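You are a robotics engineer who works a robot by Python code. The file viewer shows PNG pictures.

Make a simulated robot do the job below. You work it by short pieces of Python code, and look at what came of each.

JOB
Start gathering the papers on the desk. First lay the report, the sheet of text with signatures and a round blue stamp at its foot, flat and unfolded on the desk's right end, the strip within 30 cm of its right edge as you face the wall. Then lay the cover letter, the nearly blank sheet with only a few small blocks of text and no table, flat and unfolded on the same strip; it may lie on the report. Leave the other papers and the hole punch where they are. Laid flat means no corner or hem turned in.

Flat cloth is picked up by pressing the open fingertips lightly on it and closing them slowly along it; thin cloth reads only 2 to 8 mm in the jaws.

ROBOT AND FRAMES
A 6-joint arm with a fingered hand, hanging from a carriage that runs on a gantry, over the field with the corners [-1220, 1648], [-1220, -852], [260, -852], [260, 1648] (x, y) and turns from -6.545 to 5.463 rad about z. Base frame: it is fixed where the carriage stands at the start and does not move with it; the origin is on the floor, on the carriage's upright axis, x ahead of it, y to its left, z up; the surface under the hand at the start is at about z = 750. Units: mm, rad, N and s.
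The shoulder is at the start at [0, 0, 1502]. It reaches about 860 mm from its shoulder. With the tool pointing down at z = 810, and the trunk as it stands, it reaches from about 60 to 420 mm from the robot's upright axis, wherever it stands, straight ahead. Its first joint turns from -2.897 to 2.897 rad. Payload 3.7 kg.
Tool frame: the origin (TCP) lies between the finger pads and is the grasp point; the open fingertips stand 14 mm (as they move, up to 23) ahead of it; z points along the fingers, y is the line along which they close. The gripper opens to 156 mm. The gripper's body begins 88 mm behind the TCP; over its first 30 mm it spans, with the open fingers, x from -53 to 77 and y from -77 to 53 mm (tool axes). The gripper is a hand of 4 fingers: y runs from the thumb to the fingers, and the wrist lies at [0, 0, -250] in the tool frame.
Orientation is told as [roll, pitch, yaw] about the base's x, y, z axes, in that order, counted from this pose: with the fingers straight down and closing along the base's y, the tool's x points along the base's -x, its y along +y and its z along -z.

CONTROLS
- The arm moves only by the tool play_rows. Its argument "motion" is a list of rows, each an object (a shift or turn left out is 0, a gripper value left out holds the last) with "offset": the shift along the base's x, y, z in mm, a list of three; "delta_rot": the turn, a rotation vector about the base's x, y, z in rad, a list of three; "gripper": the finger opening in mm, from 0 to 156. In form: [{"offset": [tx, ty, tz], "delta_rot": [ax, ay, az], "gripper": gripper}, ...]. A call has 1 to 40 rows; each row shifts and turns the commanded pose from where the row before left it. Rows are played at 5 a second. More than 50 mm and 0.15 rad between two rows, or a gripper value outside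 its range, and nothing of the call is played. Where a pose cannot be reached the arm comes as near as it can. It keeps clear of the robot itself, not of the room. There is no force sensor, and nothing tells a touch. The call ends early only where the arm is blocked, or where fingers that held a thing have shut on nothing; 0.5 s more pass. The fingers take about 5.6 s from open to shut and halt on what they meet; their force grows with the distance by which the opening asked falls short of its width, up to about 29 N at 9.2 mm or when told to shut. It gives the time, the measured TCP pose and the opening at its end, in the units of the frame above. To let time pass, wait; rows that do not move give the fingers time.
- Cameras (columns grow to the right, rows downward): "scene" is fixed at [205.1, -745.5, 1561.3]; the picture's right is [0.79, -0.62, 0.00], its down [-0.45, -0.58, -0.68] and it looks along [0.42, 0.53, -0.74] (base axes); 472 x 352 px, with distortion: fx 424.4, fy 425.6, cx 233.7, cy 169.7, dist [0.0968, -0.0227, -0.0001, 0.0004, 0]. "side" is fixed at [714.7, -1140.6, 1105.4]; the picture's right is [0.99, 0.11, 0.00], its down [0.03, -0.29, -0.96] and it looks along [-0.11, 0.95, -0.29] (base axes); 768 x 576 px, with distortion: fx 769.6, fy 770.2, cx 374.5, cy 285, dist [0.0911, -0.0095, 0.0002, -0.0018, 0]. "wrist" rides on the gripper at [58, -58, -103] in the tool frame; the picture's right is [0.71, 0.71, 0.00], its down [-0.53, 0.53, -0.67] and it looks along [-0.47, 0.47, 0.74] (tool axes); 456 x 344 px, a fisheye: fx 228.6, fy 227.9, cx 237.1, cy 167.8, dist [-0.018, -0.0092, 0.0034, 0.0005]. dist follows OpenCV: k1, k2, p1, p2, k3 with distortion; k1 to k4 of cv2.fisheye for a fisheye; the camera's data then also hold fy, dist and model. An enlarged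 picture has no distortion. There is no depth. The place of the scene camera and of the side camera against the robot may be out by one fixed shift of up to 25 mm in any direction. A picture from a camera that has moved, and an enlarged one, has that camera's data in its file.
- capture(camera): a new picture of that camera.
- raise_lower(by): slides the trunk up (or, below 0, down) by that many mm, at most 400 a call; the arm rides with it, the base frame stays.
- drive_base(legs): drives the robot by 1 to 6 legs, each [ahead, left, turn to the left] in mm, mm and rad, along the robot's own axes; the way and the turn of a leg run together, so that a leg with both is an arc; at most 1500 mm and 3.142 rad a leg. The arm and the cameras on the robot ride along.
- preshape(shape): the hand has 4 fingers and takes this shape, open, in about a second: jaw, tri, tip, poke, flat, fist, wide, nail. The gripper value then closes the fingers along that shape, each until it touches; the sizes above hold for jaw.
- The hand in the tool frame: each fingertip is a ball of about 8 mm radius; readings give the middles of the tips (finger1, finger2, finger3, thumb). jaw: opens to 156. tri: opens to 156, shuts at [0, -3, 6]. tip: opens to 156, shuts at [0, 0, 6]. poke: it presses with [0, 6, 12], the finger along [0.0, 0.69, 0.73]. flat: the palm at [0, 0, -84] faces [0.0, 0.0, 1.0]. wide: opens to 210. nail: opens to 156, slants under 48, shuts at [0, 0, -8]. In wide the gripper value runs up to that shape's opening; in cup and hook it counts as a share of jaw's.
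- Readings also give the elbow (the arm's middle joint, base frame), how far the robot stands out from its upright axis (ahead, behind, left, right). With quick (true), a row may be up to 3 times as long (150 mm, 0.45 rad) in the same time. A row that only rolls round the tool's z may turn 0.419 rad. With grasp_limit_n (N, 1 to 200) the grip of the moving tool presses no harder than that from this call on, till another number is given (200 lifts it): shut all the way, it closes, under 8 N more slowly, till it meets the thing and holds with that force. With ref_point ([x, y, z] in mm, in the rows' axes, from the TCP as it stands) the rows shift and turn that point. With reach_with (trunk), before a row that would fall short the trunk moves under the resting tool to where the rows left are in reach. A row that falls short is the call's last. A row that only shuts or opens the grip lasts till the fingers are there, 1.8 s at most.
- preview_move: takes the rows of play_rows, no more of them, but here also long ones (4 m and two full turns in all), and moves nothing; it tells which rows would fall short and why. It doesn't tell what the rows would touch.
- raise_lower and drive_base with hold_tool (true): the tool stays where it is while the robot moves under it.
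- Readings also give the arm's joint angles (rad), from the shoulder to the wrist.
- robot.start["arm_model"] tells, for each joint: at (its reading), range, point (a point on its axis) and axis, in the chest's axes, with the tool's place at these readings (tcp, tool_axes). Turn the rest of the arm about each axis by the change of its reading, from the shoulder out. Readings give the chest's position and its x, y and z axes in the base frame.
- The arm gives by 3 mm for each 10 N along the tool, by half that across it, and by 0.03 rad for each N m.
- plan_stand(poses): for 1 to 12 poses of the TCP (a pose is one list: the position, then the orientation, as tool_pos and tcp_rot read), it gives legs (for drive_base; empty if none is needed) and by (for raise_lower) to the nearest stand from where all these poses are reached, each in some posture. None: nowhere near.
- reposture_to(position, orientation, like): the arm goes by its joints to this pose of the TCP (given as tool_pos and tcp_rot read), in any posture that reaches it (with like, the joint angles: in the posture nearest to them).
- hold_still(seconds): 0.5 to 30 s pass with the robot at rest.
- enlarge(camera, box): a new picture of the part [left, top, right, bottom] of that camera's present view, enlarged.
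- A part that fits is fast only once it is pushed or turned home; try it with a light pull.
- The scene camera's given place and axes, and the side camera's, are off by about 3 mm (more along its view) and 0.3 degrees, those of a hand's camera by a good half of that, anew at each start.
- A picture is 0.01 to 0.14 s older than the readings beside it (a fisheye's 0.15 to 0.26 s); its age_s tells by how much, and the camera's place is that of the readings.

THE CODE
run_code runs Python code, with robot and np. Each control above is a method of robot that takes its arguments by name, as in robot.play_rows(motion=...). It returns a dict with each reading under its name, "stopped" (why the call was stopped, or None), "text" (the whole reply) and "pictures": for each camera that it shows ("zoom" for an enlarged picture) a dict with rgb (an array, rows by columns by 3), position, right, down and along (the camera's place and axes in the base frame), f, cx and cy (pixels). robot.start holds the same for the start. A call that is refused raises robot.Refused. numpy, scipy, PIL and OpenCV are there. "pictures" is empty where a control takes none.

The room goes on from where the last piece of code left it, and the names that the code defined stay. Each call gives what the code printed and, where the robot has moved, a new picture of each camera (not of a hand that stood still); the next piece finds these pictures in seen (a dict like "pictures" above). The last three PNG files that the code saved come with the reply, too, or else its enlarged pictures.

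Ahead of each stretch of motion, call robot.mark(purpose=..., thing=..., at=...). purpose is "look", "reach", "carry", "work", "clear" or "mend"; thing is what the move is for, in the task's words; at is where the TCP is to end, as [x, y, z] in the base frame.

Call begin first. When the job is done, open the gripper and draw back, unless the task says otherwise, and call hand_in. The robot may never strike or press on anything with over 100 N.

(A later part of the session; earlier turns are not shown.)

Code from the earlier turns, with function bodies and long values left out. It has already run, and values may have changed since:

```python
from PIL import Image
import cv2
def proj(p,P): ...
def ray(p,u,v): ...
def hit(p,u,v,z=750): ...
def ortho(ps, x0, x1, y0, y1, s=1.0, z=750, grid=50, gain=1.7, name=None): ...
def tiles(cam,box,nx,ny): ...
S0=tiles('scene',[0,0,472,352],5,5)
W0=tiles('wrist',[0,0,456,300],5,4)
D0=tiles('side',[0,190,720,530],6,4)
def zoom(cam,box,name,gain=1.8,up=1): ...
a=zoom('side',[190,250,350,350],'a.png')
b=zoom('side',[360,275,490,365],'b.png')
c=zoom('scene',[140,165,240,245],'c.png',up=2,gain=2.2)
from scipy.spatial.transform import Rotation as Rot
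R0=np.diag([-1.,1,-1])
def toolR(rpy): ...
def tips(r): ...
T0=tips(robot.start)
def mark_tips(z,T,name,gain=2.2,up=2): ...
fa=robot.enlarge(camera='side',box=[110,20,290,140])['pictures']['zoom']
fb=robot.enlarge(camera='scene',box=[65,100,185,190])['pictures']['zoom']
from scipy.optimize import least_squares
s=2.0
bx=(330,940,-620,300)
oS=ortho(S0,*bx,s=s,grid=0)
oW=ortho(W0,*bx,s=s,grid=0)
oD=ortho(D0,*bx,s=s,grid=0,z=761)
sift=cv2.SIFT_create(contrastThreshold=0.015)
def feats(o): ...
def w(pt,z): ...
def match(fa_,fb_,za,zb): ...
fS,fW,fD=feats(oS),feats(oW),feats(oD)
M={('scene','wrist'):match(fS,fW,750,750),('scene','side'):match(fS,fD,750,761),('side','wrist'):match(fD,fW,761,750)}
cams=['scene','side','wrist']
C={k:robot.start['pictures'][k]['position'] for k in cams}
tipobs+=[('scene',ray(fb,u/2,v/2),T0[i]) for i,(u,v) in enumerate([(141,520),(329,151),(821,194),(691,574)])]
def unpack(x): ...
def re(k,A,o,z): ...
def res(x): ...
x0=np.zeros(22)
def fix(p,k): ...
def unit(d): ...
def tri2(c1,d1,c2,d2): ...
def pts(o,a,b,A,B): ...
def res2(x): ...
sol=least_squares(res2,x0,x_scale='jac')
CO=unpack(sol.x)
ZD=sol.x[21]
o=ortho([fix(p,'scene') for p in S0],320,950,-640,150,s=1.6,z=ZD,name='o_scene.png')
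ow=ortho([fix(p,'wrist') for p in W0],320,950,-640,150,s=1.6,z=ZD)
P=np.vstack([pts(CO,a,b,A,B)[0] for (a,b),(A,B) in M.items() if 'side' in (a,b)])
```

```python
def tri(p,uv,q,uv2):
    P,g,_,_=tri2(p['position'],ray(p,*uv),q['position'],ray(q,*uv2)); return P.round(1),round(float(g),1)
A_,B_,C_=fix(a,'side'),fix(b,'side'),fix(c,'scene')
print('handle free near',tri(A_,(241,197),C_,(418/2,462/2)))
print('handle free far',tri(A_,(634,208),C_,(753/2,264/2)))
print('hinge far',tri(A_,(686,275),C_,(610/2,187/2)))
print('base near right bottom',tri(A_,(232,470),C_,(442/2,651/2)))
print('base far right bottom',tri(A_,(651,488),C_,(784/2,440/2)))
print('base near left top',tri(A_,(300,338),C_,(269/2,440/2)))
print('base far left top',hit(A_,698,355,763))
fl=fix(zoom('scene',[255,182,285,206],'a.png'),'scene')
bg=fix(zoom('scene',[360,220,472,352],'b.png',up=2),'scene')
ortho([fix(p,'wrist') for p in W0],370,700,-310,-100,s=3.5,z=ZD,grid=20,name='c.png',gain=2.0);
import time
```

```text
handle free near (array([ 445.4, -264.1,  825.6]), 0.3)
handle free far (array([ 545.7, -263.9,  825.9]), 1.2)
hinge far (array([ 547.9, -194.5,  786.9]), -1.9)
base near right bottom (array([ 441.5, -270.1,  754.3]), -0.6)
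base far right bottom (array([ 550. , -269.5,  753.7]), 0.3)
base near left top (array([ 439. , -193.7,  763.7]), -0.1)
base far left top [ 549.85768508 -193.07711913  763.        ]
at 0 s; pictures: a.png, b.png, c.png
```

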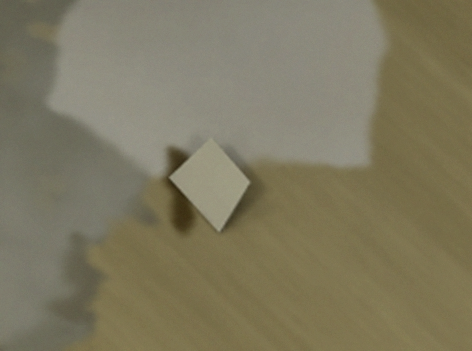

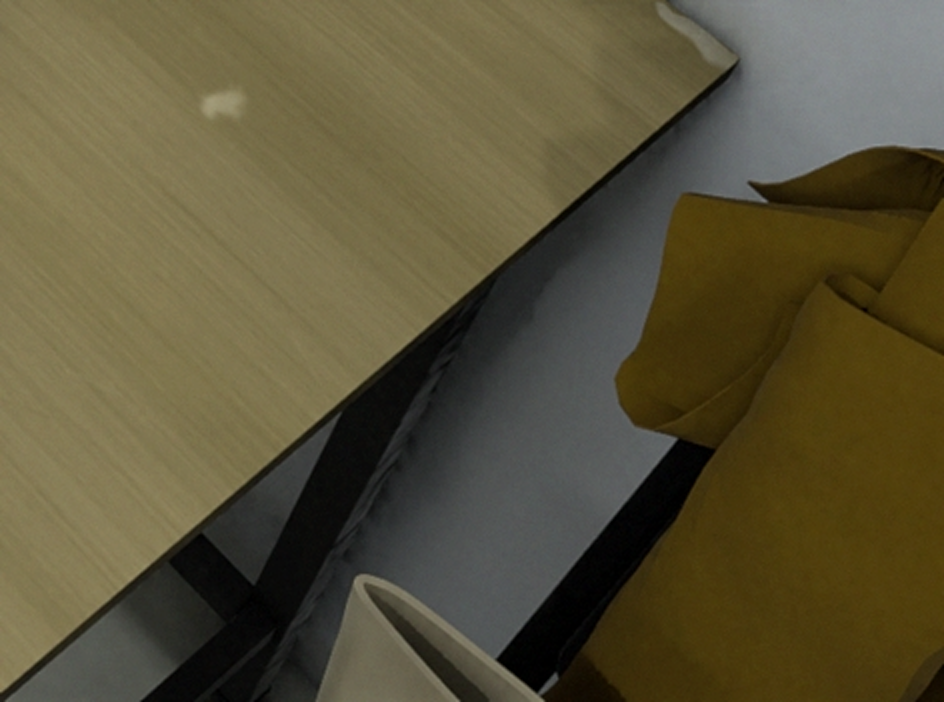

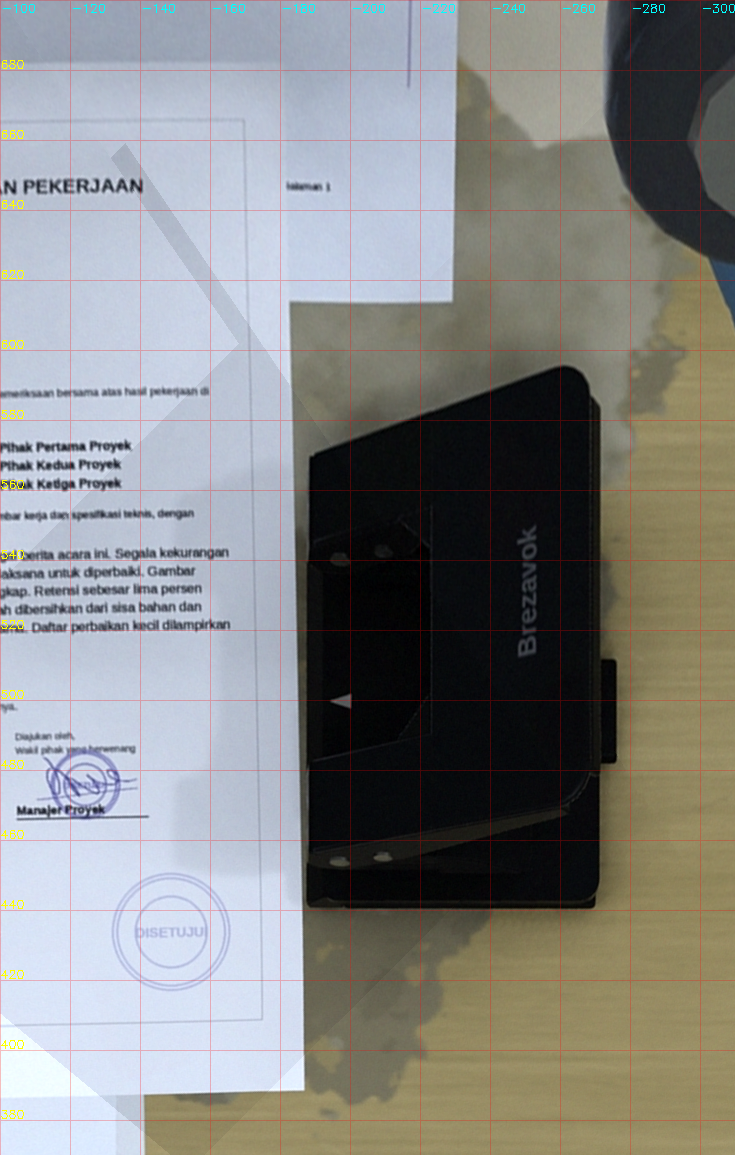

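```python
print('flake',tri(B_,(338,481),fl,(220,232)),tri(B_,(386,434),fl,(212,138)))
from scipy.optimize import minimize
L=85.
def R2(a): return np.array([[np.cos(a),-np.sin(a)],[np.sin(a),np.cos(a)]])
m0=np.array([553.5,-164.0]); a0=0.017
rep=np.array([[388,-186.5],[683,-181.5],[680,28.5],[384,22]]); repL=(rep-m0)@R2(a0)
pun=np.array([[440,-190],[551,-190],[551,-270],[510,-276],[480,-276],[440,-270]],float)
def sdbox(P,lo,hi):
    c=(np.array(lo)+hi)/2;h=(np.array(hi)-lo)/2;q=abs(P-c)-h
    return np.linalg.norm(np.maximum(q,0),axis=-1)+np.minimum(q.max(-1),0)
def clear(q):
    m=q[:2];R=R2(q[2]); F=m+np.array([[L/2,0],[-L/2,0]])@R.T; S=m+repL@R.T
    sp=min(sdbox((pun-m)@R,repL.min(0),repL.max(0)).min(),sdbox(S,[440,-276],[551,-190]).min())
    return np.array([sp,sdbox(F,[614,-229],[912,70]).min(),sdbox(F,[340,-138],[645,76]).min(),
      sdbox(F,[440,-270],[551,-190]).min(),912-S[:,0].max(),np.linalg.norm(F-[667,-286],axis=1).min(),S[:,1].min()+598,sdbox(F,[440,-270],[548,-235]).min()])
cL=repL.mean(0); mE=np.array([503,-448])-cL
N=48
key=np.array([[*m0,a0],[574,-178,-.78],[590,-200,-1.22],[605,-290,-1.35],[610,-420,-1.1],[570,-515,-.5],[*mE,0]])
tt=np.linspace(0,6,N); Q0=np.stack([np.interp(tt,range(7),key[:,i]) for i in range(3)],1)
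def rs(v):
    Q=np.vstack([Q0[0],v.reshape(-1,3),Q0[-1]])
    cen=np.array([q[:2]+R2(q[2])@cL*.5 for q in Q]); Z=np.c_[cen,Q[:,2]*130]
    r=list(np.diff(Z,axis=0).ravel()*.15)+list(np.diff(Z,2,axis=0).ravel()*.8)
    for q in Q[1:-1]:
        want=np.array([7+np.clip((-200-q[1])/6,0,18),11,11,28,40,28,10,42])
        r+=list(np.maximum(want-clear(q),0))
    return np.array(r)
so=least_squares(rs,Q0[1:-1].ravel(),x_scale=np.tile([1,1,.01],N-2),max_nfev=60)
Q=np.vstack([Q0[0],so.x.reshape(-1,3),Q0[-1]])
im=o.copy()
for i,q in enumerate(Q):
    print(i,q.round(2),clear(q).round(0))
    if i%4==0 or i==N-1:
        px=lambda P:np.c_[(150-P[:,1])*1.6,(950-P[:,0])*1.6].astype(np.int32)
        cv2.polylines(im,[px(q[:2]+repL@R2(q[2]).T)],True,(0,255-i*4,i*5),1)
        cv2.polylines(im,[px(q[:2]+np.array([[L/2,0],[-L/2,0]])@R2(q[2]).T)],False,(255,0,0),2)
Image.fromarray(im).save('plan.png')
print(robot.plan_stand(poses=[[553,-121,770,0,0,.8],[650,-300,770,0,0,-.5],[523,-490,770,0,0,.78],[700,-530,770,0,0,0],[700,-200,770,0,0,0]])['text'])
```

```text
flake (array([ 663.6, -292. ,  753.4]), 0.1) (array([ 672.5, -279.2,  758.8]), 0.1)
0 [ 553.5  -164.      0.02] [  4.  18.  25.  25. 229. 142. 412.  70.]
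1 [ 556.6  -164.17   -0.1 ] [  7.  15.  22.  30. 207. 136. 401.  75.]
2 [ 559.54 -164.67   -0.22] [  7.  13.  17.  35. 184. 130. 386.  80.]
3 [ 562.38 -165.83   -0.34] [  7.  12.  14.  38. 163. 124. 370.  77.]
4 [ 565.22 -167.87   -0.46] [  6.  11.  11.  41. 146. 118. 355.  73.]
5 [ 568.2  -170.91   -0.58] [  6.  10.  10.  42. 131. 112. 340.  69.]
6 [ 571.32 -174.41   -0.69] [  5.  10.   9.  43. 119. 105. 326.  65.]
7 [ 574.45 -178.1    -0.8 ] [  5.  10.  10.  42. 111. 100. 313.  62.]
8 [ 577.52 -182.32   -0.91] [  6.  10.  11.  41. 105.  95. 302.  59.]
9 [ 580.69 -188.1    -1.  ] [  6.  10.  14.  38. 101.  89. 290.  57.]
10 [ 584.2  -195.73   -1.08] [  7.  11.  20.  35.  99.  82. 279.  56.]
11 [ 588.12 -204.9    -1.15] [  8.  17.  28.  31.  97.  75. 267.  57.]
12 [ 592.37 -215.38   -1.22] [ 10.  27.  38.  30.  96.  67. 255.  59.]
13 [ 596.84 -226.95   -1.27] [ 13.  30.  48.  33.  95.  60. 242.  61.]
14 [ 601.49 -239.43   -1.31] [ 16.  23.  60.  40.  93.  55. 229.  56.]
15 [ 606.26 -252.64   -1.35] [ 20.  17.  73.  46.  91.  52. 215.  54.]
16 [ 611.1  -266.44   -1.38] [ 25.  11.  87.  52.  89.  53. 201.  56.]
17 [ 615.98 -280.7    -1.41] [ 29.  11. 101.  58.  87.  57. 187.  61.]
18 [ 620.81 -295.3    -1.43] [ 34.  24. 115.  64.  84.  62. 172.  67.]
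19 [ 625.52 -310.16   -1.44] [ 39.  39. 130.  69.  81.  50. 157.  72.]
20 [ 630.   -325.21   -1.45] [ 42.  54. 145.  75.  77.  42. 142.  78.]
21 [ 634.15 -340.36   -1.45] [ 45.  69. 160.  83.  73.  40. 127.  86.]
22 [ 637.87 -355.56   -1.44] [ 46.  84. 175.  92.  69.  44. 112.  95.]
23 [ 641.05 -370.74   -1.43] [ 47. 100. 191. 103.  64.  53.  97. 105.]
24 [ 643.56 -385.82   -1.4 ] [ 46. 115. 206. 113.  59.  65.  82. 115.]
25 [ 645.29 -400.71   -1.37] [ 42. 130. 221. 124.  54.  79.  67. 126.]
26 [ 646.09 -415.31   -1.32] [ 35. 145. 236. 134.  49.  94.  53. 136.]
27 [ 645.84 -429.48   -1.25] [ 24. 160. 251. 144.  45. 109.  40. 146.]
28 [ 644.42 -443.03   -1.16] [ 25. 175. 266. 154.  41. 124.  29. 156.]
29 [ 642.87 -455.46   -1.06] [ 40. 189. 280. 165.  40. 140.  20. 166.]
30 [ 642.53 -467.06   -0.95] [ 47. 203. 294. 176.  39. 154.  14. 177.]
31 [ 644.28 -478.08   -0.83] [ 50. 218. 309. 188.  40. 169.  11. 189.]
32 [ 647.59 -488.75   -0.71] [ 50. 232. 323. 202.  42. 182.  10. 202.]
33 [ 651.27 -499.4    -0.6 ] [ 46. 246. 337. 216.  46. 196.  10. 216.]
34 [ 654.15 -510.17   -0.49] [ 38. 261. 352. 230.  54. 210.  10. 231.]
35 [ 655.12 -520.68   -0.39] [ 24. 275. 366. 243.  64. 224.   9. 244.]
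36 [ 653.2  -529.9    -0.31] [ 24. 288. 379. 255.  78. 237.  10. 255.]
37 [ 648.38 -536.35   -0.24] [ 38. 297. 388. 262.  93. 248.  12. 263.]
38 [ 641.16 -540.63   -0.18] [ 48. 304. 395. 267. 109. 256.  15. 268.]
39 [ 631.96 -543.17   -0.14] [ 58. 309. 399. 270. 126. 263.  18. 271.]
40 [ 621.14 -544.34   -0.1 ] [ 62. 313. 402. 272. 143. 263.  21. 272.]
41 [ 609.01 -544.43   -0.07] [ 68. 316. 403. 272. 160. 262.  24. 272.]
42 [ 595.84 -543.67   -0.05] [ 70. 317. 403. 271. 177. 261.  28. 271.]
43 [ 581.84 -542.25   -0.04] [ 72. 315. 403. 271. 193. 261.  31. 271.]
44 [ 567.23 -540.33   -0.02] [ 72. 312. 401. 269. 210. 262.  35. 269.]
45 [ 552.16 -538.06   -0.01] [ 71. 310. 399. 267. 227. 263.  38. 267.]
46 [ 536.81 -535.56   -0.01] [ 69. 309. 397. 265. 244. 265.  42. 265.]
47 [ 521.31 -532.95    0.  ] [ 67. 308. 395. 263. 261. 268.  45. 263.]
legs: [[257.0, -300.0, 0.0]]
by: -200.0
at 0 s; pictures: scene, wrist, side, plan.png
```

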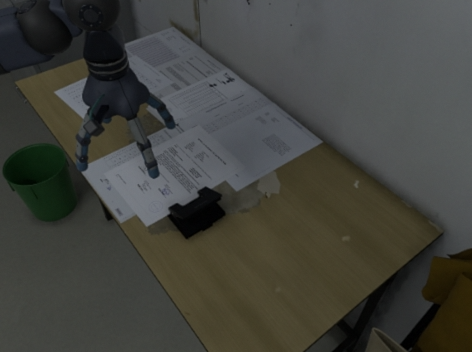

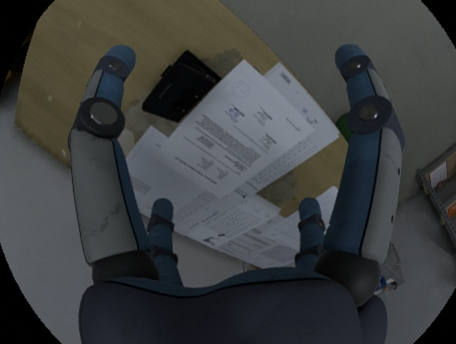

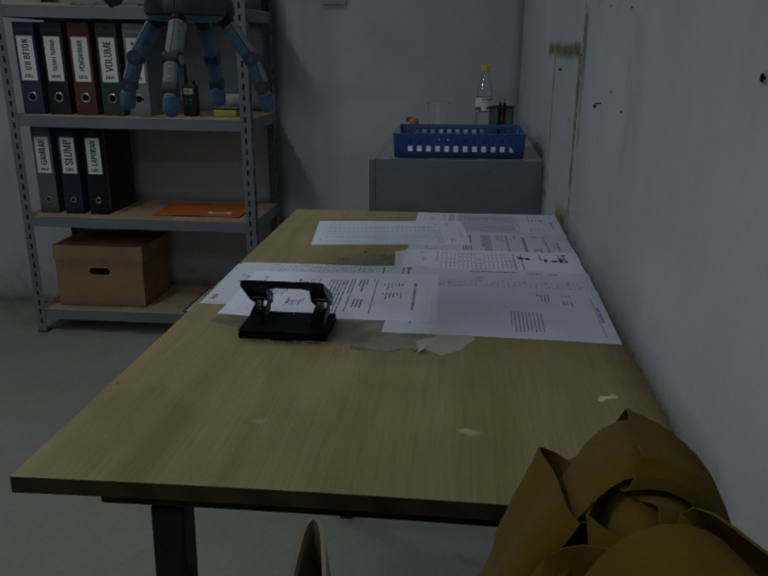

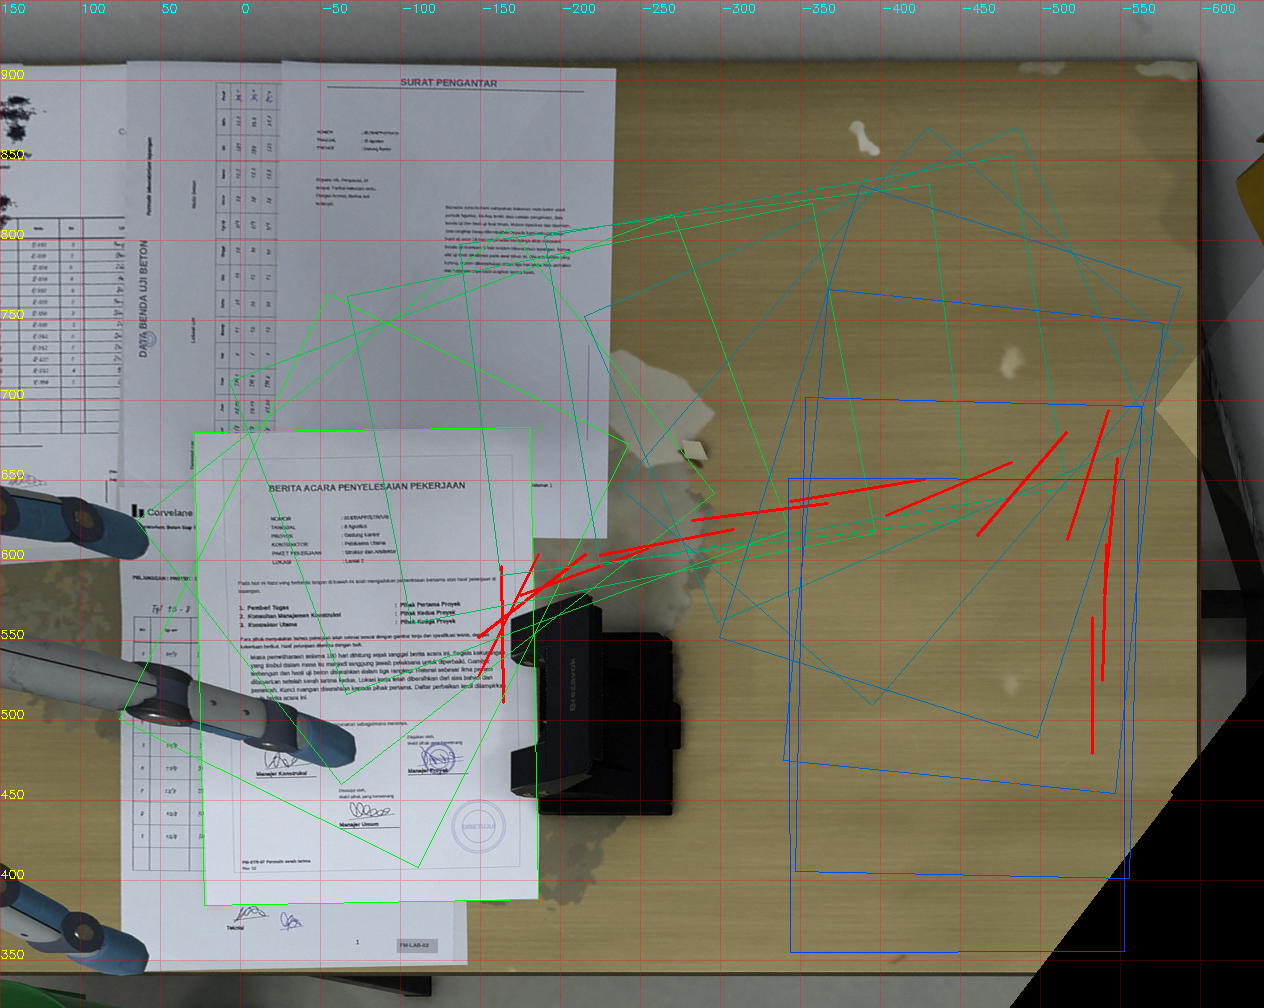

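```python
def show(r):
    print({k:r[k] for k in('stopped','clock','tool_pos','tcp_rot','gripper_width','fingertips','joint angles','robot x, y, heading','chest position') if k in r}); print(tips(r).round(1))
robot.mark(purpose='reach',thing='the report',at=[553,-122,772])
th=0.9; d=np.array([252.,-360]); al=R2(-th/2)@d/(np.sin(th/2)/(th/2))
t=time.time()
r=robot.drive_base(legs=[[float(al[0]),float(al[1]),th]]); show(r); print(time.time()-t)
if r['stopped'] is None and r['robot x, y, heading'][0]>200:
    r=robot.raise_lower(by=-160); show(r)
```

```text
{'stopped': None, 'clock': 2.8, 'tool_pos': [655.1, -184.2, 1034.7], 'tcp_rot': [0.001, -0.001, 0.897], 'gripper_width': 155.9, 'fingertips': [[85.8, 0.0, 6.0], [-0.6, 85.8, 5.2], [-85.3, 0.0, 5.6], [0.1, -86.8, 6.0]], 'joint angles': [0.49, 0.461, 0.0, 1.515, 0.0, -1.976, -2.063], 'robot x, y, heading': [246.7, -358.3, 0.897], 'chest position': [249.4, -358.3, 1502.8]}
[[ 601.6 -251.2 1028.6]
 [ 588.4 -130.2 1029.6]
 [ 708.3 -117.5 1029.2]
 [ 722.9 -238.4 1028.6]]
1.1613550186157227
{'stopped': None, 'clock': 5.4, 'tool_pos': [654.4, -184.4, 875.5], 'tcp_rot': [0.001, -0.001, 0.897], 'gripper_width': 155.9, 'fingertips': [[85.8, 0.0, 6.0], [-0.6, 85.8, 5.2], [-85.3, 0.0, 5.6], [0.1, -86.8, 6.0]], 'joint angles': [0.49, 0.459, 0.0, 1.517, 0.0, -1.976, -2.063], 'robot x, y, heading': [247.0, -358.6, 0.897], 'chest position': [249.4, -359.1, 1341.2]}
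[[ 600.9 -251.4  869.4]
 [ 587.7 -130.4  870.4]
 [ 707.6 -117.7  870. ]
 [ 722.2 -238.6  869.4]]
at 5 s; pictures: scene, wrist, side
```

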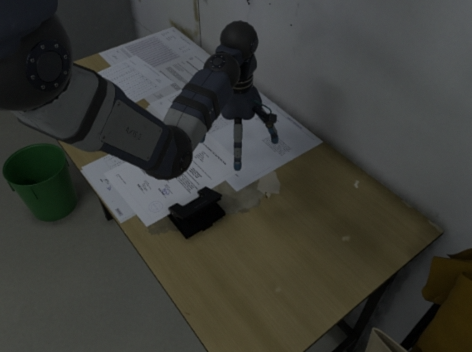

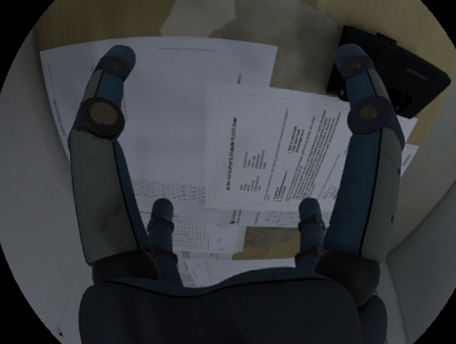

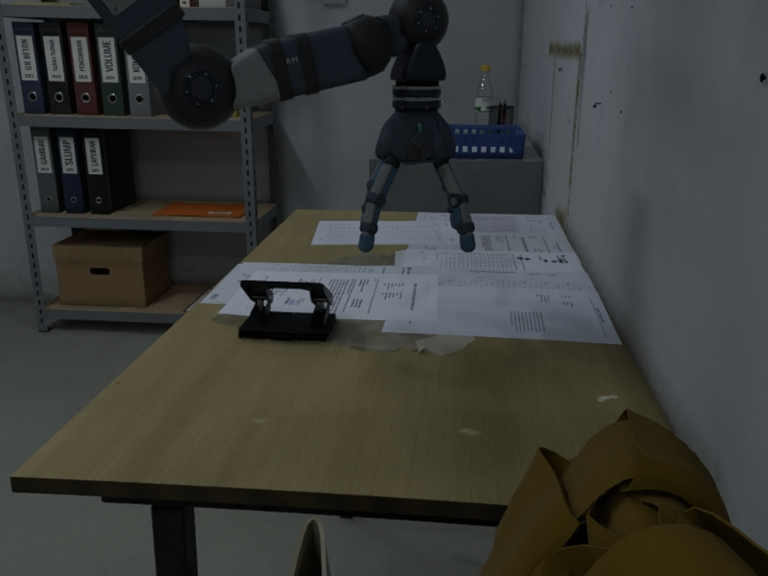

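```python
Rz=lambda a:Rot.from_rotvec([0,0,a]).as_matrix(); Rx=lambda a:Rot.from_rotvec([a,0,0]).as_matrix(); Ry=lambda a:Rot.from_rotvec([0,a,0]).as_matrix()
cmd=[np.array(r['tool_pos']),toolR(r['tcp_rot'])]
TILT=0.13
def handpose(q,z,mid=np.array([30,-30,6.]),tilt=None):
    R=Rz(q[2])@Rx(TILT if tilt is None else tilt)@Rz(np.pi/4)@R0
    return np.array([q[0],q[1],z])-R@mid,R
def mkrows(poses):
    p,R=cmd; rows=[]
    for ps in poses:
        row={'offset':[float(v) for v in ps[0]-p],'delta_rot':[float(v) for v in Rot.from_matrix(ps[1]@R.T).as_rotvec()]}
        if len(ps)>2 and ps[2] is not None: row['gripper']=float(ps[2])
        rows.append(row); p,R=ps[0],ps[1]
    return rows
def go(poses,**kw):
    global r
    t=time.time(); r=robot.play_rows(motion=mkrows(poses),**kw); cmd[0],cmd[1]=poses[-1][0].copy(),poses[-1][1].copy()
    show(r); print('cmd',cmd[0].round(1),'err',(r['tool_pos']-cmd[0]).round(1),Rot.from_matrix(toolR(r['tcp_rot'])@cmd[1].T).as_rotvec().round(4),'wall',round(time.time()-t,1)); return r
def bez(ctrl,R1,n,g0=None,g1=None):
    from math import comb
    P=[cmd[0]]+[np.array(c_,float) for c_ in ctrl]; k=len(P)-1; rv=Rot.from_matrix(R1@cmd[1].T).as_rotvec(); out=[]
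    for i in range(1,n+1):
        u=i/n; s_=u*u*(3-2*u)
        out.append((sum(comb(k,j)*s_**j*(1-s_)**(k-j)*P[j] for j in range(k+1)),Rot.from_rotvec(rv*s_).as_matrix()@cmd[1],None if g1 is None else g0+(g1-g0)*min(1,u*1.2)))
    return out
p1,R1=handpose(Q[0],768)
ap=bez([[p1[0]+10,p1[1],830],p1],R1,13,156,104)
print(robot.preview_move(motion=mkrows(ap+[handpose(q,759) for q in Q[1::2]]))['text'])
```

```text
would fall short: row 14, 15, 16, 17, 18, 25, 26, 27, 28, 29, 30, 31, 32, 33, 34, 35, 36, 37 (row 14: the arm can't take that pose from this posture; short by 6.0 mm and 0.052 rad; another posture of the arm reaches the last pose; with reach_with the robot looks for a place from which the rows are in reach)
fingertips at the last pose, as now bent (base frame): [[461.0, -551.0, 756.0], [461.0, -430.0, 772.0], [582.0, -430.0, 772.0], [582.0, -551.0, 756.0]]
at 5 s; pictures: scene, wrist, side
```

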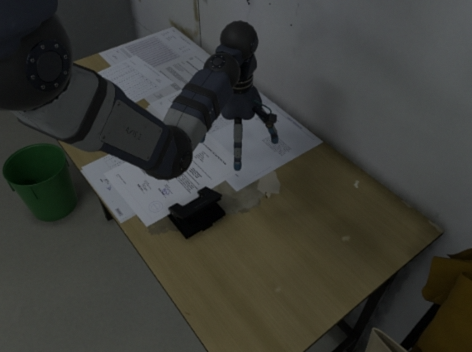

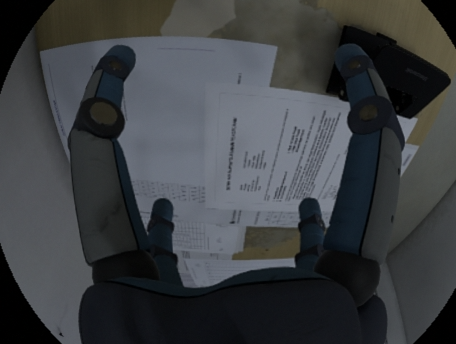

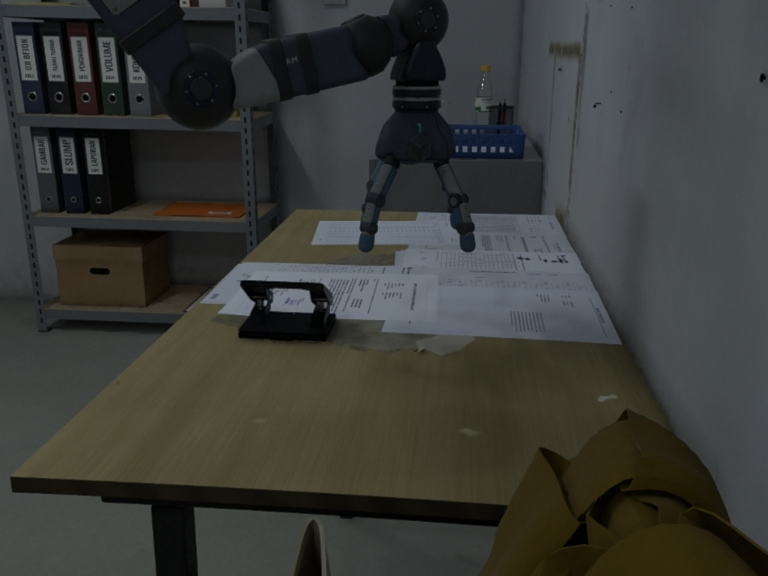

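```python
AM=robot.start['arm_model']; lim=np.array(AM['range'])
def fk(j,chest,head):
    p=np.array(AM['tcp'],float); R=np.array(AM['tool_axes'],float).T
    for i in range(6,-1,-1):
        ax=np.array(AM['axis'][i],float)
        if not ax.any(): continue
        Ri=Rot.from_rotvec(ax/np.linalg.norm(ax)*(j[i]-AM['at'][i])).as_matrix(); pt=np.array(AM['point'][i])
        p=pt+Ri@(p-pt); R=Ri@R
    return chest+Rz(head)@p,Rz(head)@R
def ik(ps,j0,chest,head):
    idx=[0,1,3,4,5,6]
    def f(v):
        j=np.zeros(7); j[idx]=v; p,R=fk(j,chest,head)
        return np.r_[p-ps[0],300*Rot.from_matrix(R@ps[1].T).as_rotvec()]
    s_=least_squares(f,np.array(j0)[idx]); j=np.zeros(7); j[idx]=s_.x; return j,np.linalg.norm(s_.fun)
def chk(poses,chest=None,head=None):
    j=r['joint angles']; chest=np.array(r['chest position']) if chest is None else np.array(chest); head=r['robot x, y, heading'][2] if head is None else head
    for i,ps in enumerate(poses):
        j,e=ik(ps,j,chest,head); print(i,ps[0].round(0),j.round(2),round(e,1),'LIMIT' if ((j<lim[:,0])|(j>lim[:,1])).any() else '')
chk(ap+[handpose(q,759) for q in Q[1::2]])
print(robot.preview_move(motion=mkrows(ap+[handpose(q,759) for q in Q[:27]]))['text'])
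```

```text
0 [ 651. -182.  874.] [ 0.48  0.46  0.    1.52  0.01 -1.97 -2.06] 0.0 
1 [ 643. -177.  870.] [ 0.46  0.44  0.    1.54  0.02 -1.97 -2.05] 0.0 
2 [ 631. -169.  863.] [ 0.44  0.41  0.    1.56  0.05 -1.96 -2.04] 0.0 
3 [ 617. -160.  855.] [ 0.4   0.37  0.    1.58  0.08 -1.94 -2.02] 0.0 
4 [ 603. -150.  845.] [ 0.37  0.34  0.    1.6   0.11 -1.92 -2.01] 0.0 
5 [ 589. -142.  834.] [ 0.33  0.3   0.    1.61  0.16 -1.89 -2.01] 0.0 
6 [ 578. -135.  823.] [ 0.3   0.28  0.    1.61  0.22 -1.85 -2.03] 0.0 
7 [ 568. -129.  812.] [ 0.26  0.25  0.    1.6   0.3  -1.82 -2.06] 0.0 
8 [ 561. -126.  802.] [ 0.23  0.24  0.    1.59  0.4  -1.78 -2.12] 0.0 
9 [ 557. -124.  793.] [ 0.21  0.23  0.    1.56  0.52 -1.75 -2.21] 0.0 
10 [ 554. -123.  786.] [ 0.18  0.24  0.    1.53  0.66 -1.72 -2.32] 0.0 
11 [ 553. -123.  781.] [ 0.16  0.25  0.    1.5   0.8  -1.71 -2.43] 0.0 
12 [ 553. -123.  779.] [ 0.15  0.25  0.    1.49  0.86 -1.7  -2.48] 0.0 
13 [ 561. -123.  770.] [ 0.12  0.32  0.    1.38  1.18 -1.65 -2.66] 4.9 
14 [ 576. -127.  770.] [ 0.15  0.31  0.    1.4   1.03 -1.63 -2.3 ] 7.5 
15 [ 591. -136.  770.] [ 0.2   0.29  0.    1.42  0.86 -1.6  -1.94] 7.2 
16 [ 604. -149.  770.] [ 0.25  0.27  0.    1.43  0.67 -1.58 -1.58] 4.7 
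17 [ 616. -166.  770.] [ 0.32  0.26  0.    1.43  0.51 -1.56 -1.29] 0.9 
18 [ 626. -188.  770.] [ 0.33  0.3   0.    1.38  0.82 -1.54 -1.46] 0.0 
19 [ 636. -215.  770.] [ 0.38  0.31  0.    1.37  0.91 -1.54 -1.48] 0.0 
20 [ 647. -244.  770.] [ 0.46  0.31  0.    1.37  0.9  -1.54 -1.47] 0.0 
21 [ 657. -274.  770.] [ 0.55  0.3   0.    1.37  0.82 -1.54 -1.42] 0.0 
22 [ 666. -305.  770.] [ 0.66  0.29  0.    1.39  0.59 -1.55 -1.27] 0.0 
23 [ 675. -335.  770.] [ 0.79  0.28  0.    1.4   0.26 -1.55 -1.06] 2.2 
24 [ 682. -365.  770.] [ 1.04  0.34  0.    1.31 -0.7  -1.51 -0.37] 0.0 
25 [ 686. -392.  770.] [ 1.12  0.37  0.    1.26 -0.77 -1.49 -0.44] 0.0 
26 [ 685. -416.  770.] [ 1.2   0.41  0.    1.21 -0.88 -1.47 -0.52] 0.0 
27 [ 679. -435.  770.] [ 1.27  0.44  0.    1.15 -1.03 -1.45 -0.64] 0.0 
28 [ 675. -450.  770.] [ 1.33  0.48  0.    1.08 -1.11 -1.44 -0.85] 0.0 
29 [ 675. -465.  770.] [ 1.37  0.52  0.    1.   -1.11 -1.43 -1.12] 0.0 
30 [ 671. -483.  770.] [ 1.4   0.56  0.    0.93 -1.1  -1.43 -1.38] 0.0 
31 [ 658. -496.  770.] [ 1.45  0.57  0.    0.91 -1.16 -1.44 -1.51] 0.0 
32 [ 638. -502.  770.] [ 1.49  0.56  0.    0.93 -1.33 -1.45 -1.5 ] 0.0 
33 [ 612. -503.  770.] [ 1.54  0.54  0.    0.96 -1.55 -1.46 -1.37] 0.0 LIMIT
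34 [ 583. -501.  770.] [ 1.57  0.51  0.    1.01 -1.82 -1.46 -1.17] 0.0 LIMIT
35 [ 553. -497.  770.] [ 1.59  0.48  0.    1.07 -2.12 -1.45 -0.91] 0.0 LIMIT
36 [ 521. -492.  770.] [ 1.59  0.44  0.    1.16 -2.43 -1.42 -0.62] 0.0 LIMIT
would fall short: row 14, 15, 17, 37, 39 (row 14: the arm can't take that pose from this posture; short by 4.0 mm and 0.0 rad; another posture of the arm reaches the last pose; with reach_with the robot looks for a place from which the rows are in reach)
fingertips at the last pose, as now bent (base frame): [[613.0, -360.0, 756.0], [730.0, -330.0, 772.0], [760.0, -448.0, 772.0], [644.0, -478.0, 756.0]]
at 5 s; pictures: scene, wrist, side
```

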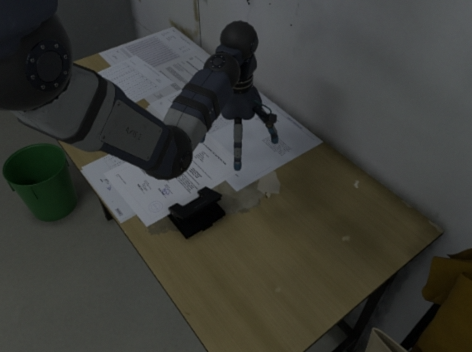

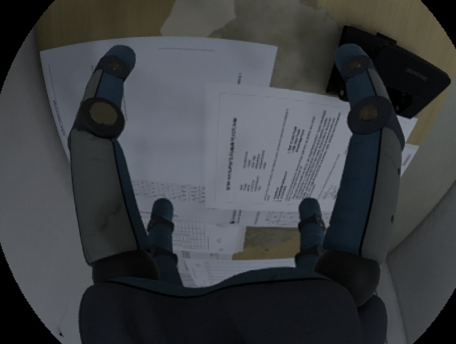

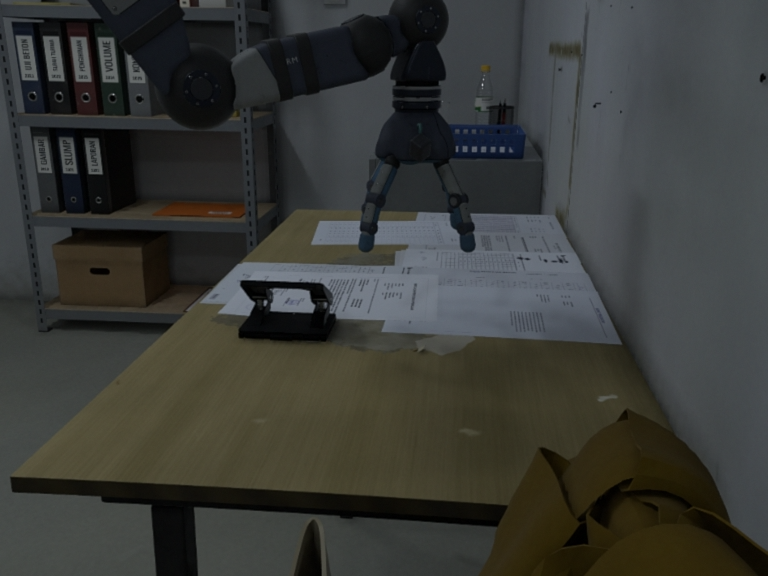

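```python
TILT=0.11
for cz in (1265,1245,1230):
    print(cz); chk([handpose(Q[0],768)]+[handpose(q,759) for q in Q[[0,3,6,10,15,20,25,30,35,40,44,47]]]+[(np.array([670,-200,790.]),R0),(np.array([720,-530,790.]),R0)],chest=[249.4,-359,cz])
```

```text
1265
0 [ 553. -122.  779.] [ 0.25  0.24  0.    1.78  0.23 -1.97 -1.94] 0.0 
1 [ 553. -122.  770.] [ 0.25  0.24  0.    1.75  0.25 -1.94 -1.95] 0.0 
2 [ 576. -127.  770.] [ 0.28  0.26  0.    1.71  0.2  -1.89 -1.59] 0.0 
3 [ 598. -142.  770.] [ 0.34  0.28  0.    1.69  0.12 -1.87 -1.22] 0.0 
4 [ 621. -176.  770.] [ 0.44  0.28  0.    1.68  0.01 -1.86 -0.83] 0.0 
5 [ 647. -243.  770.] [ 0.61  0.28  0.    1.68 -0.02 -1.86 -0.7 ] 0.0 
6 [ 671. -320.  770.] [ 0.8   0.31  0.    1.64  0.01 -1.84 -0.83] 0.0 
7 [ 686. -392.  770.] [ 0.97  0.35  0.    1.57  0.12 -1.82 -1.18] 0.0 
8 [ 676. -443.  770.] [ 1.09  0.38  0.    1.54  0.29 -1.85 -1.87] 0.0 
9 [ 671. -482.  770.] [ 1.18  0.44  0.    1.43  0.36 -1.88 -2.59] 0.0 
10 [ 625. -503.  770.] [ 1.28  0.36  0.    1.57  0.27 -1.97 -2.89] 0.0 
11 [ 568. -499.  770.] [ 1.34  0.21  0.    1.79  0.22 -2.06 -2.97] 0.0 LIMIT
12 [ 521. -491.  770.] [ 1.38  0.08  0.    1.96  0.19 -2.1  -3.01] 0.0 LIMIT
13 [ 670. -200.  790.] [ 0.54  0.48  0.    1.44 -0.   -1.93 -1.21] 0.0 
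14 [ 720. -530.  790.] [ 1.25  0.65  0.    1.14 -0.   -1.79 -1.92] 0.0 
1245
0 [ 553. -122.  779.] [ 0.25  0.26  0.    1.83  0.2  -2.04 -1.91] 0.0 LIMIT
1 [ 553. -122.  770.] [ 0.25  0.25  0.    1.81  0.21 -2.   -1.92] 0.0 
2 [ 576. -127.  770.] [ 0.29  0.28  0.    1.77  0.17 -1.96 -1.56] 0.0 
3 [ 598. -142.  770.] [ 0.34  0.29  0.    1.75  0.1  -1.94 -1.2 ] 0.0 
4 [ 621. -176.  770.] [ 0.44  0.3   0.    1.74  0.01 -1.93 -0.82] 0.0 
5 [ 647. -243.  770.] [ 0.61  0.3   0.    1.74 -0.02 -1.93 -0.71] 0.0 
6 [ 671. -320.  770.] [ 0.81  0.33  0.    1.7   0.01 -1.91 -0.83] 0.0 
7 [ 686. -392.  770.] [ 0.97  0.37  0.    1.63  0.1  -1.89 -1.16] 0.0 
8 [ 676. -443.  770.] [ 1.1   0.39  0.    1.6   0.24 -1.92 -1.83] 0.0 
9 [ 671. -482.  770.] [ 1.19  0.45  0.    1.49  0.3  -1.95 -2.54] 0.0 
10 [ 625. -503.  770.] [ 1.29  0.37  0.    1.63  0.23 -2.04 -2.86] 0.0 LIMIT
11 [ 568. -499.  770.] [ 1.34  0.23  0.    1.85  0.19 -2.13 -2.94] 0.0 LIMIT
12 [ 521. -491.  770.] [ 1.39  0.11  0.    2.01  0.17 -2.18 -2.99] 0.0 LIMIT
13 [ 670. -200.  790.] [ 0.54  0.5   0.    1.49 -0.   -1.99 -1.21] 0.0 
14 [ 720. -530.  790.] [ 1.25  0.66  0.    1.2  -0.   -1.86 -1.92] 0.0 
1230
0 [ 553. -122.  779.] [ 0.26  0.28  0.    1.86  0.18 -2.09 -1.89] 0.0 LIMIT
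1 [ 553. -122.  770.] [ 0.26  0.27  0.    1.84  0.19 -2.06 -1.9 ] 0.0 LIMIT
2 [ 576. -127.  770.] [ 0.29  0.3   0.    1.8   0.15 -2.01 -1.54] 0.0 LIMIT
3 [ 598. -142.  770.] [ 0.35  0.31  0.    1.78  0.09 -1.99 -1.19] 0.0 
4 [ 621. -176.  770.] [ 0.44  0.31  0.    1.77  0.01 -1.98 -0.82] 0.0 
5 [ 647. -243.  770.] [ 0.61  0.31  0.    1.77 -0.02 -1.98 -0.71] 0.0 
6 [ 671. -320.  770.] [ 0.81  0.34  0.    1.73  0.01 -1.96 -0.82] 0.0 
7 [ 686. -392.  770.] [ 0.98  0.38  0.    1.66  0.08 -1.94 -1.14] 0.0 
8 [ 676. -443.  770.] [ 1.1   0.4   0.    1.64  0.21 -1.97 -1.8 ] 0.0 
9 [ 671. -482.  770.] [ 1.2   0.46  0.    1.53  0.27 -2.   -2.51] 0.0 
10 [ 625. -503.  770.] [ 1.29  0.38  0.    1.66  0.21 -2.09 -2.84] 0.0 LIMIT
11 [ 568. -499.  770.] [ 1.35  0.24  0.    1.88  0.18 -2.18 -2.93] 0.0 LIMIT
12 [ 521. -491.  770.] [ 1.39  0.13  0.    2.05  0.16 -2.23 -2.98] 0.0 LIMIT
13 [ 670. -200.  790.] [ 0.54  0.51  0.    1.53 -0.   -2.04 -1.21] 0.0 LIMIT
14 [ 720. -530.  790.] [ 1.25  0.67  0.    1.24 -0.   -1.91 -1.92] 0.0
at 5 s; pictures: none, as the robot has not moved
```

```python
p1,R1=handpose(Q[0],831)
go(bez([[p1[0]+15,p1[1]-5,870],p1],R1,11,156,104))
if r['stopped'] is None:
    r=robot.raise_lower(by=-61); show(r); cmd[0]=cmd[0]+[0,0,-61]; print(cmd[0])
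    T1=tips(r)
    fa1=robot.enlarge(camera='side',box=[265,215,425,335])['pictures']['zoom']; mark_tips(fix(fa1,'side'),T1,'a.png',up=1.5)
    fb1=robot.enlarge(camera='scene',box=[160,130,260,205])['pictures']['zoom']; mark_tips(fix(fb1,'scene'),T1,'b.png')
```

```text
{'stopped': None, 'clock': 8.0, 'tool_pos': [553.5, -120.7, 842.4], 'tcp_rot': [0.077, -0.078, 0.794], 'gripper_width': 97.4, 'fingertips': [[51.7, -0.3, 6.1], [0.1, 52.1, 6.3], [-51.3, -0.6, 6.3], [0.7, -57.1, 7.0]], 'joint angles': [0.243, 0.23, 0.0, 1.744, 0.264, -1.916, -1.962], 'robot x, y, heading': [247.0, -358.6, 0.897], 'chest position': [249.4, -359.1, 1341.2]}
[[ 517.6 -157.   832.3]
 [ 516.2  -83.9  840.1]
 [ 589.8  -84.   840.1]
 [ 593.8 -160.1  831. ]]
cmd [ 552.8 -122.5  841.6] err [0.7 1.8 0.8] [-0.0004 -0.0009 -0.0054] wall 1.6
{'stopped': None, 'clock': 9.4, 'tool_pos': [552.3, -121.8, 780.5], 'tcp_rot': [0.076, -0.078, 0.8], 'gripper_width': 105.0, 'fingertips': [[59.2, -0.6, 7.6], [-0.2, 60.4, 7.0], [-60.2, -0.5, 6.8], [-0.2, -58.7, 7.2]], 'joint angles': [0.244, 0.232, 0.0, 1.742, 0.258, -1.922, -1.962], 'robot x, y, heading': [247.0, -358.6, 0.897], 'chest position': [249.7, -357.9, 1281.5]}
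[[ 511.6 -163.7  768.3]
 [ 509.   -79.2  778.1]
 [ 594.5  -78.4  778.4]
 [ 594.7 -161.4  768.9]]
[ 552.79434162 -122.49468222  780.62123544]
a.png [331.9 627. ] 42.5
a.png [398.2 449.5] 39.5
a.png [818.6 461.2] 39.8
a.png [771.3 636.2] 42.8
b.png [249.3 570.7] 31.3
b.png [ 61.9 356.4] 30.2
b.png [327.8 214.4] 29.2
b.png [507.3 416.4] 30.2
at 9 s; pictures: scene, wrist, side, a.png, b.png
```

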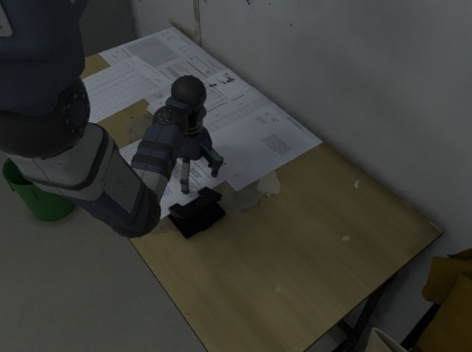

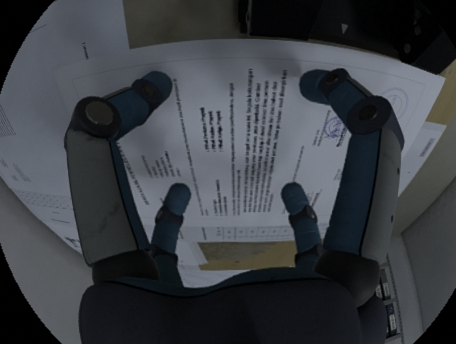

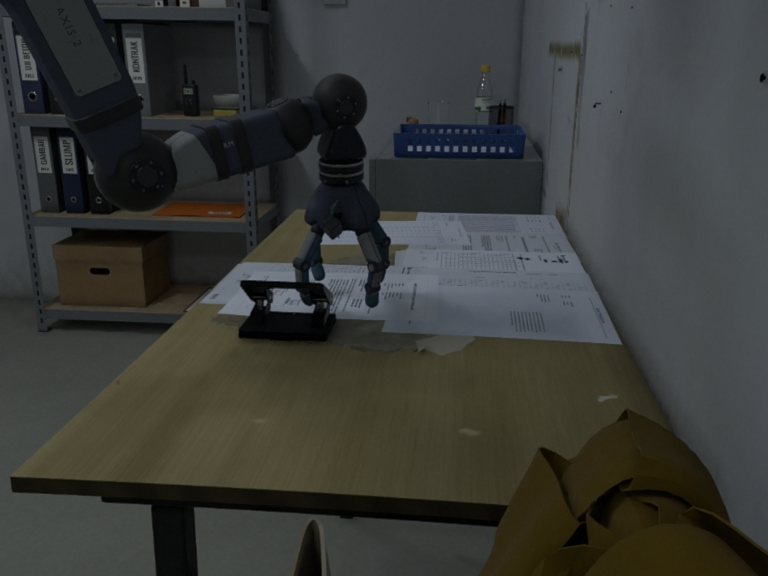

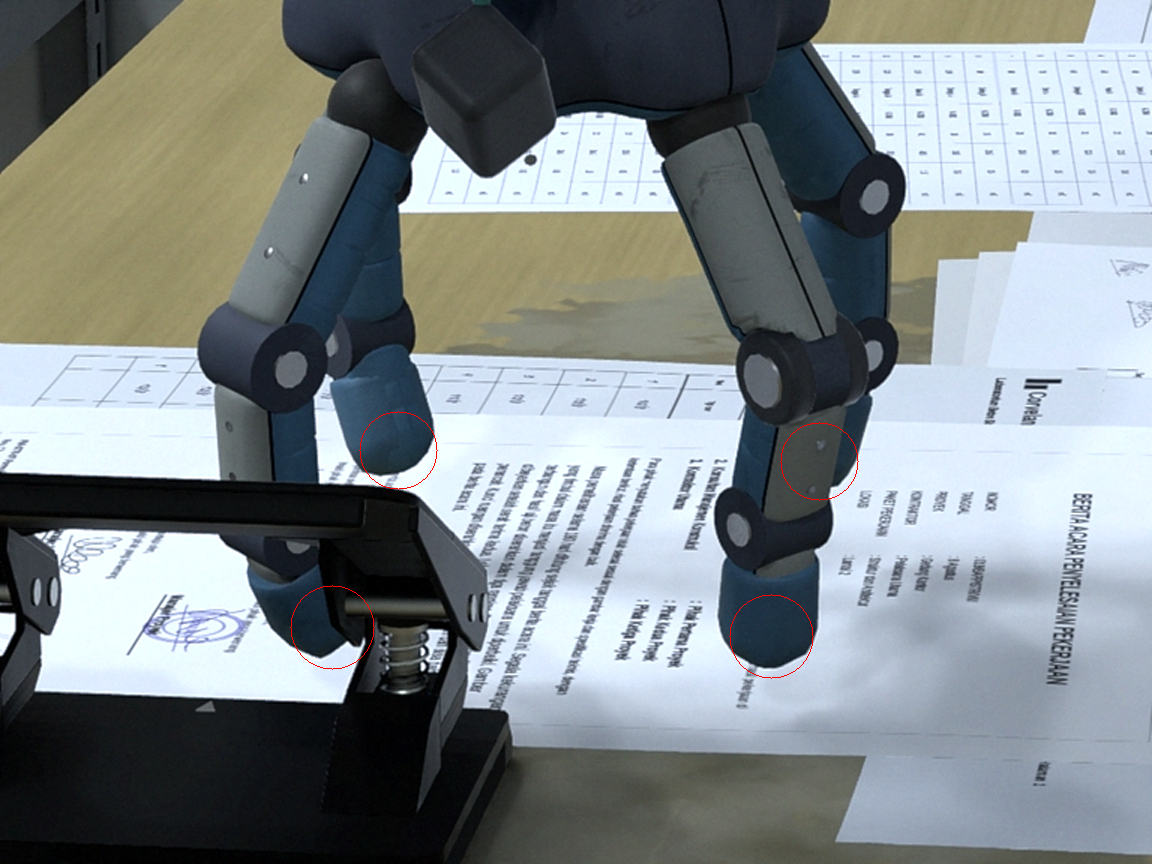

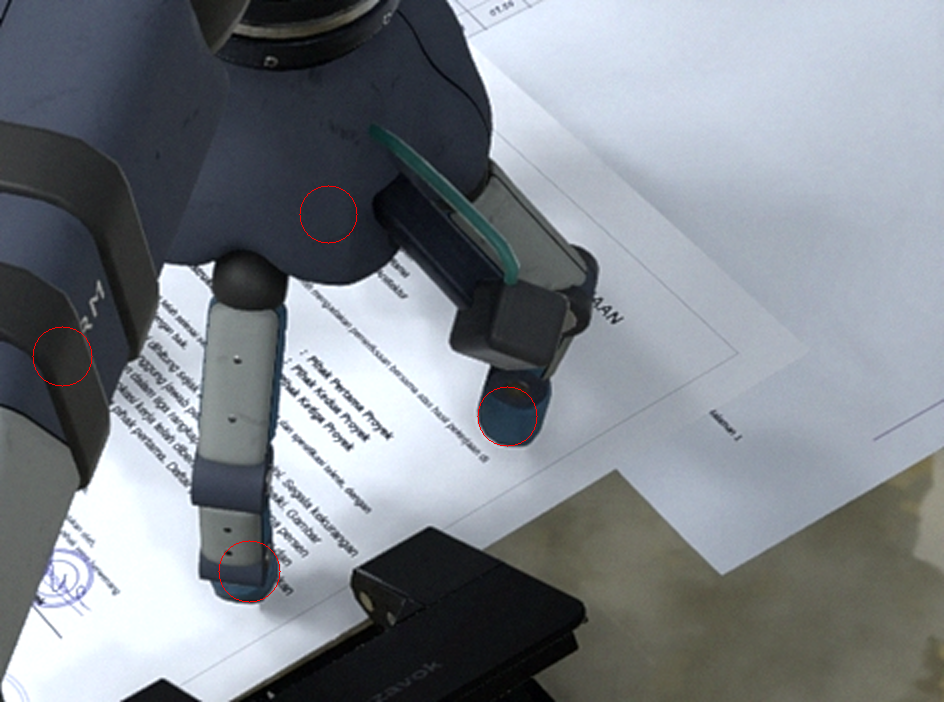

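```python
MID=np.array([30,-30,7.2])
go([handpose(Q[0],z,MID) for z in (765,761.5,759,757.3)])
T1=tips(r)
fa2=robot.enlarge(camera='side',box=[295,255,425,350])['pictures']['zoom']; mark_tips(fix(fa2,'side'),T1,'a.png',up=1.5)
zoom('wrist',[110,20,350,170],'b.png',up=2,gain=2);
```

```text
{'stopped': None, 'clock': 10.3, 'tool_pos': [553.0, -121.8, 769.7], 'tcp_rot': [0.076, -0.074, 0.801], 'gripper_width': 105.0, 'fingertips': [[60.5, 0.2, 6.4], [-0.2, 60.4, 7.0], [-60.2, -0.5, 6.8], [-0.2, -58.7, 7.2]], 'joint angles': [0.239, 0.225, 0.0, 1.71, 0.288, -1.883, -1.986], 'robot x, y, heading': [247.0, -358.6, 0.897], 'chest position': [249.8, -357.8, 1281.6]}
[[ 510.8 -164.3  758.9]
 [ 509.6  -79.2  767.3]
 [ 595.1  -78.3  767.4]
 [ 595.4 -161.4  758.1]]
cmd [ 552.8 -122.6  769.1] err [0.2 0.8 0.6] [-0.004   0.0012  0.0015] wall 2.1
a.png [139.  487.5] 52.1
a.png [229.9 272.9] 48.5
a.png [745.8 288.9] 48.9
a.png [688.5 506.9] 52.5
at 10 s; pictures: scene, wrist, side, a.png, b.png
```

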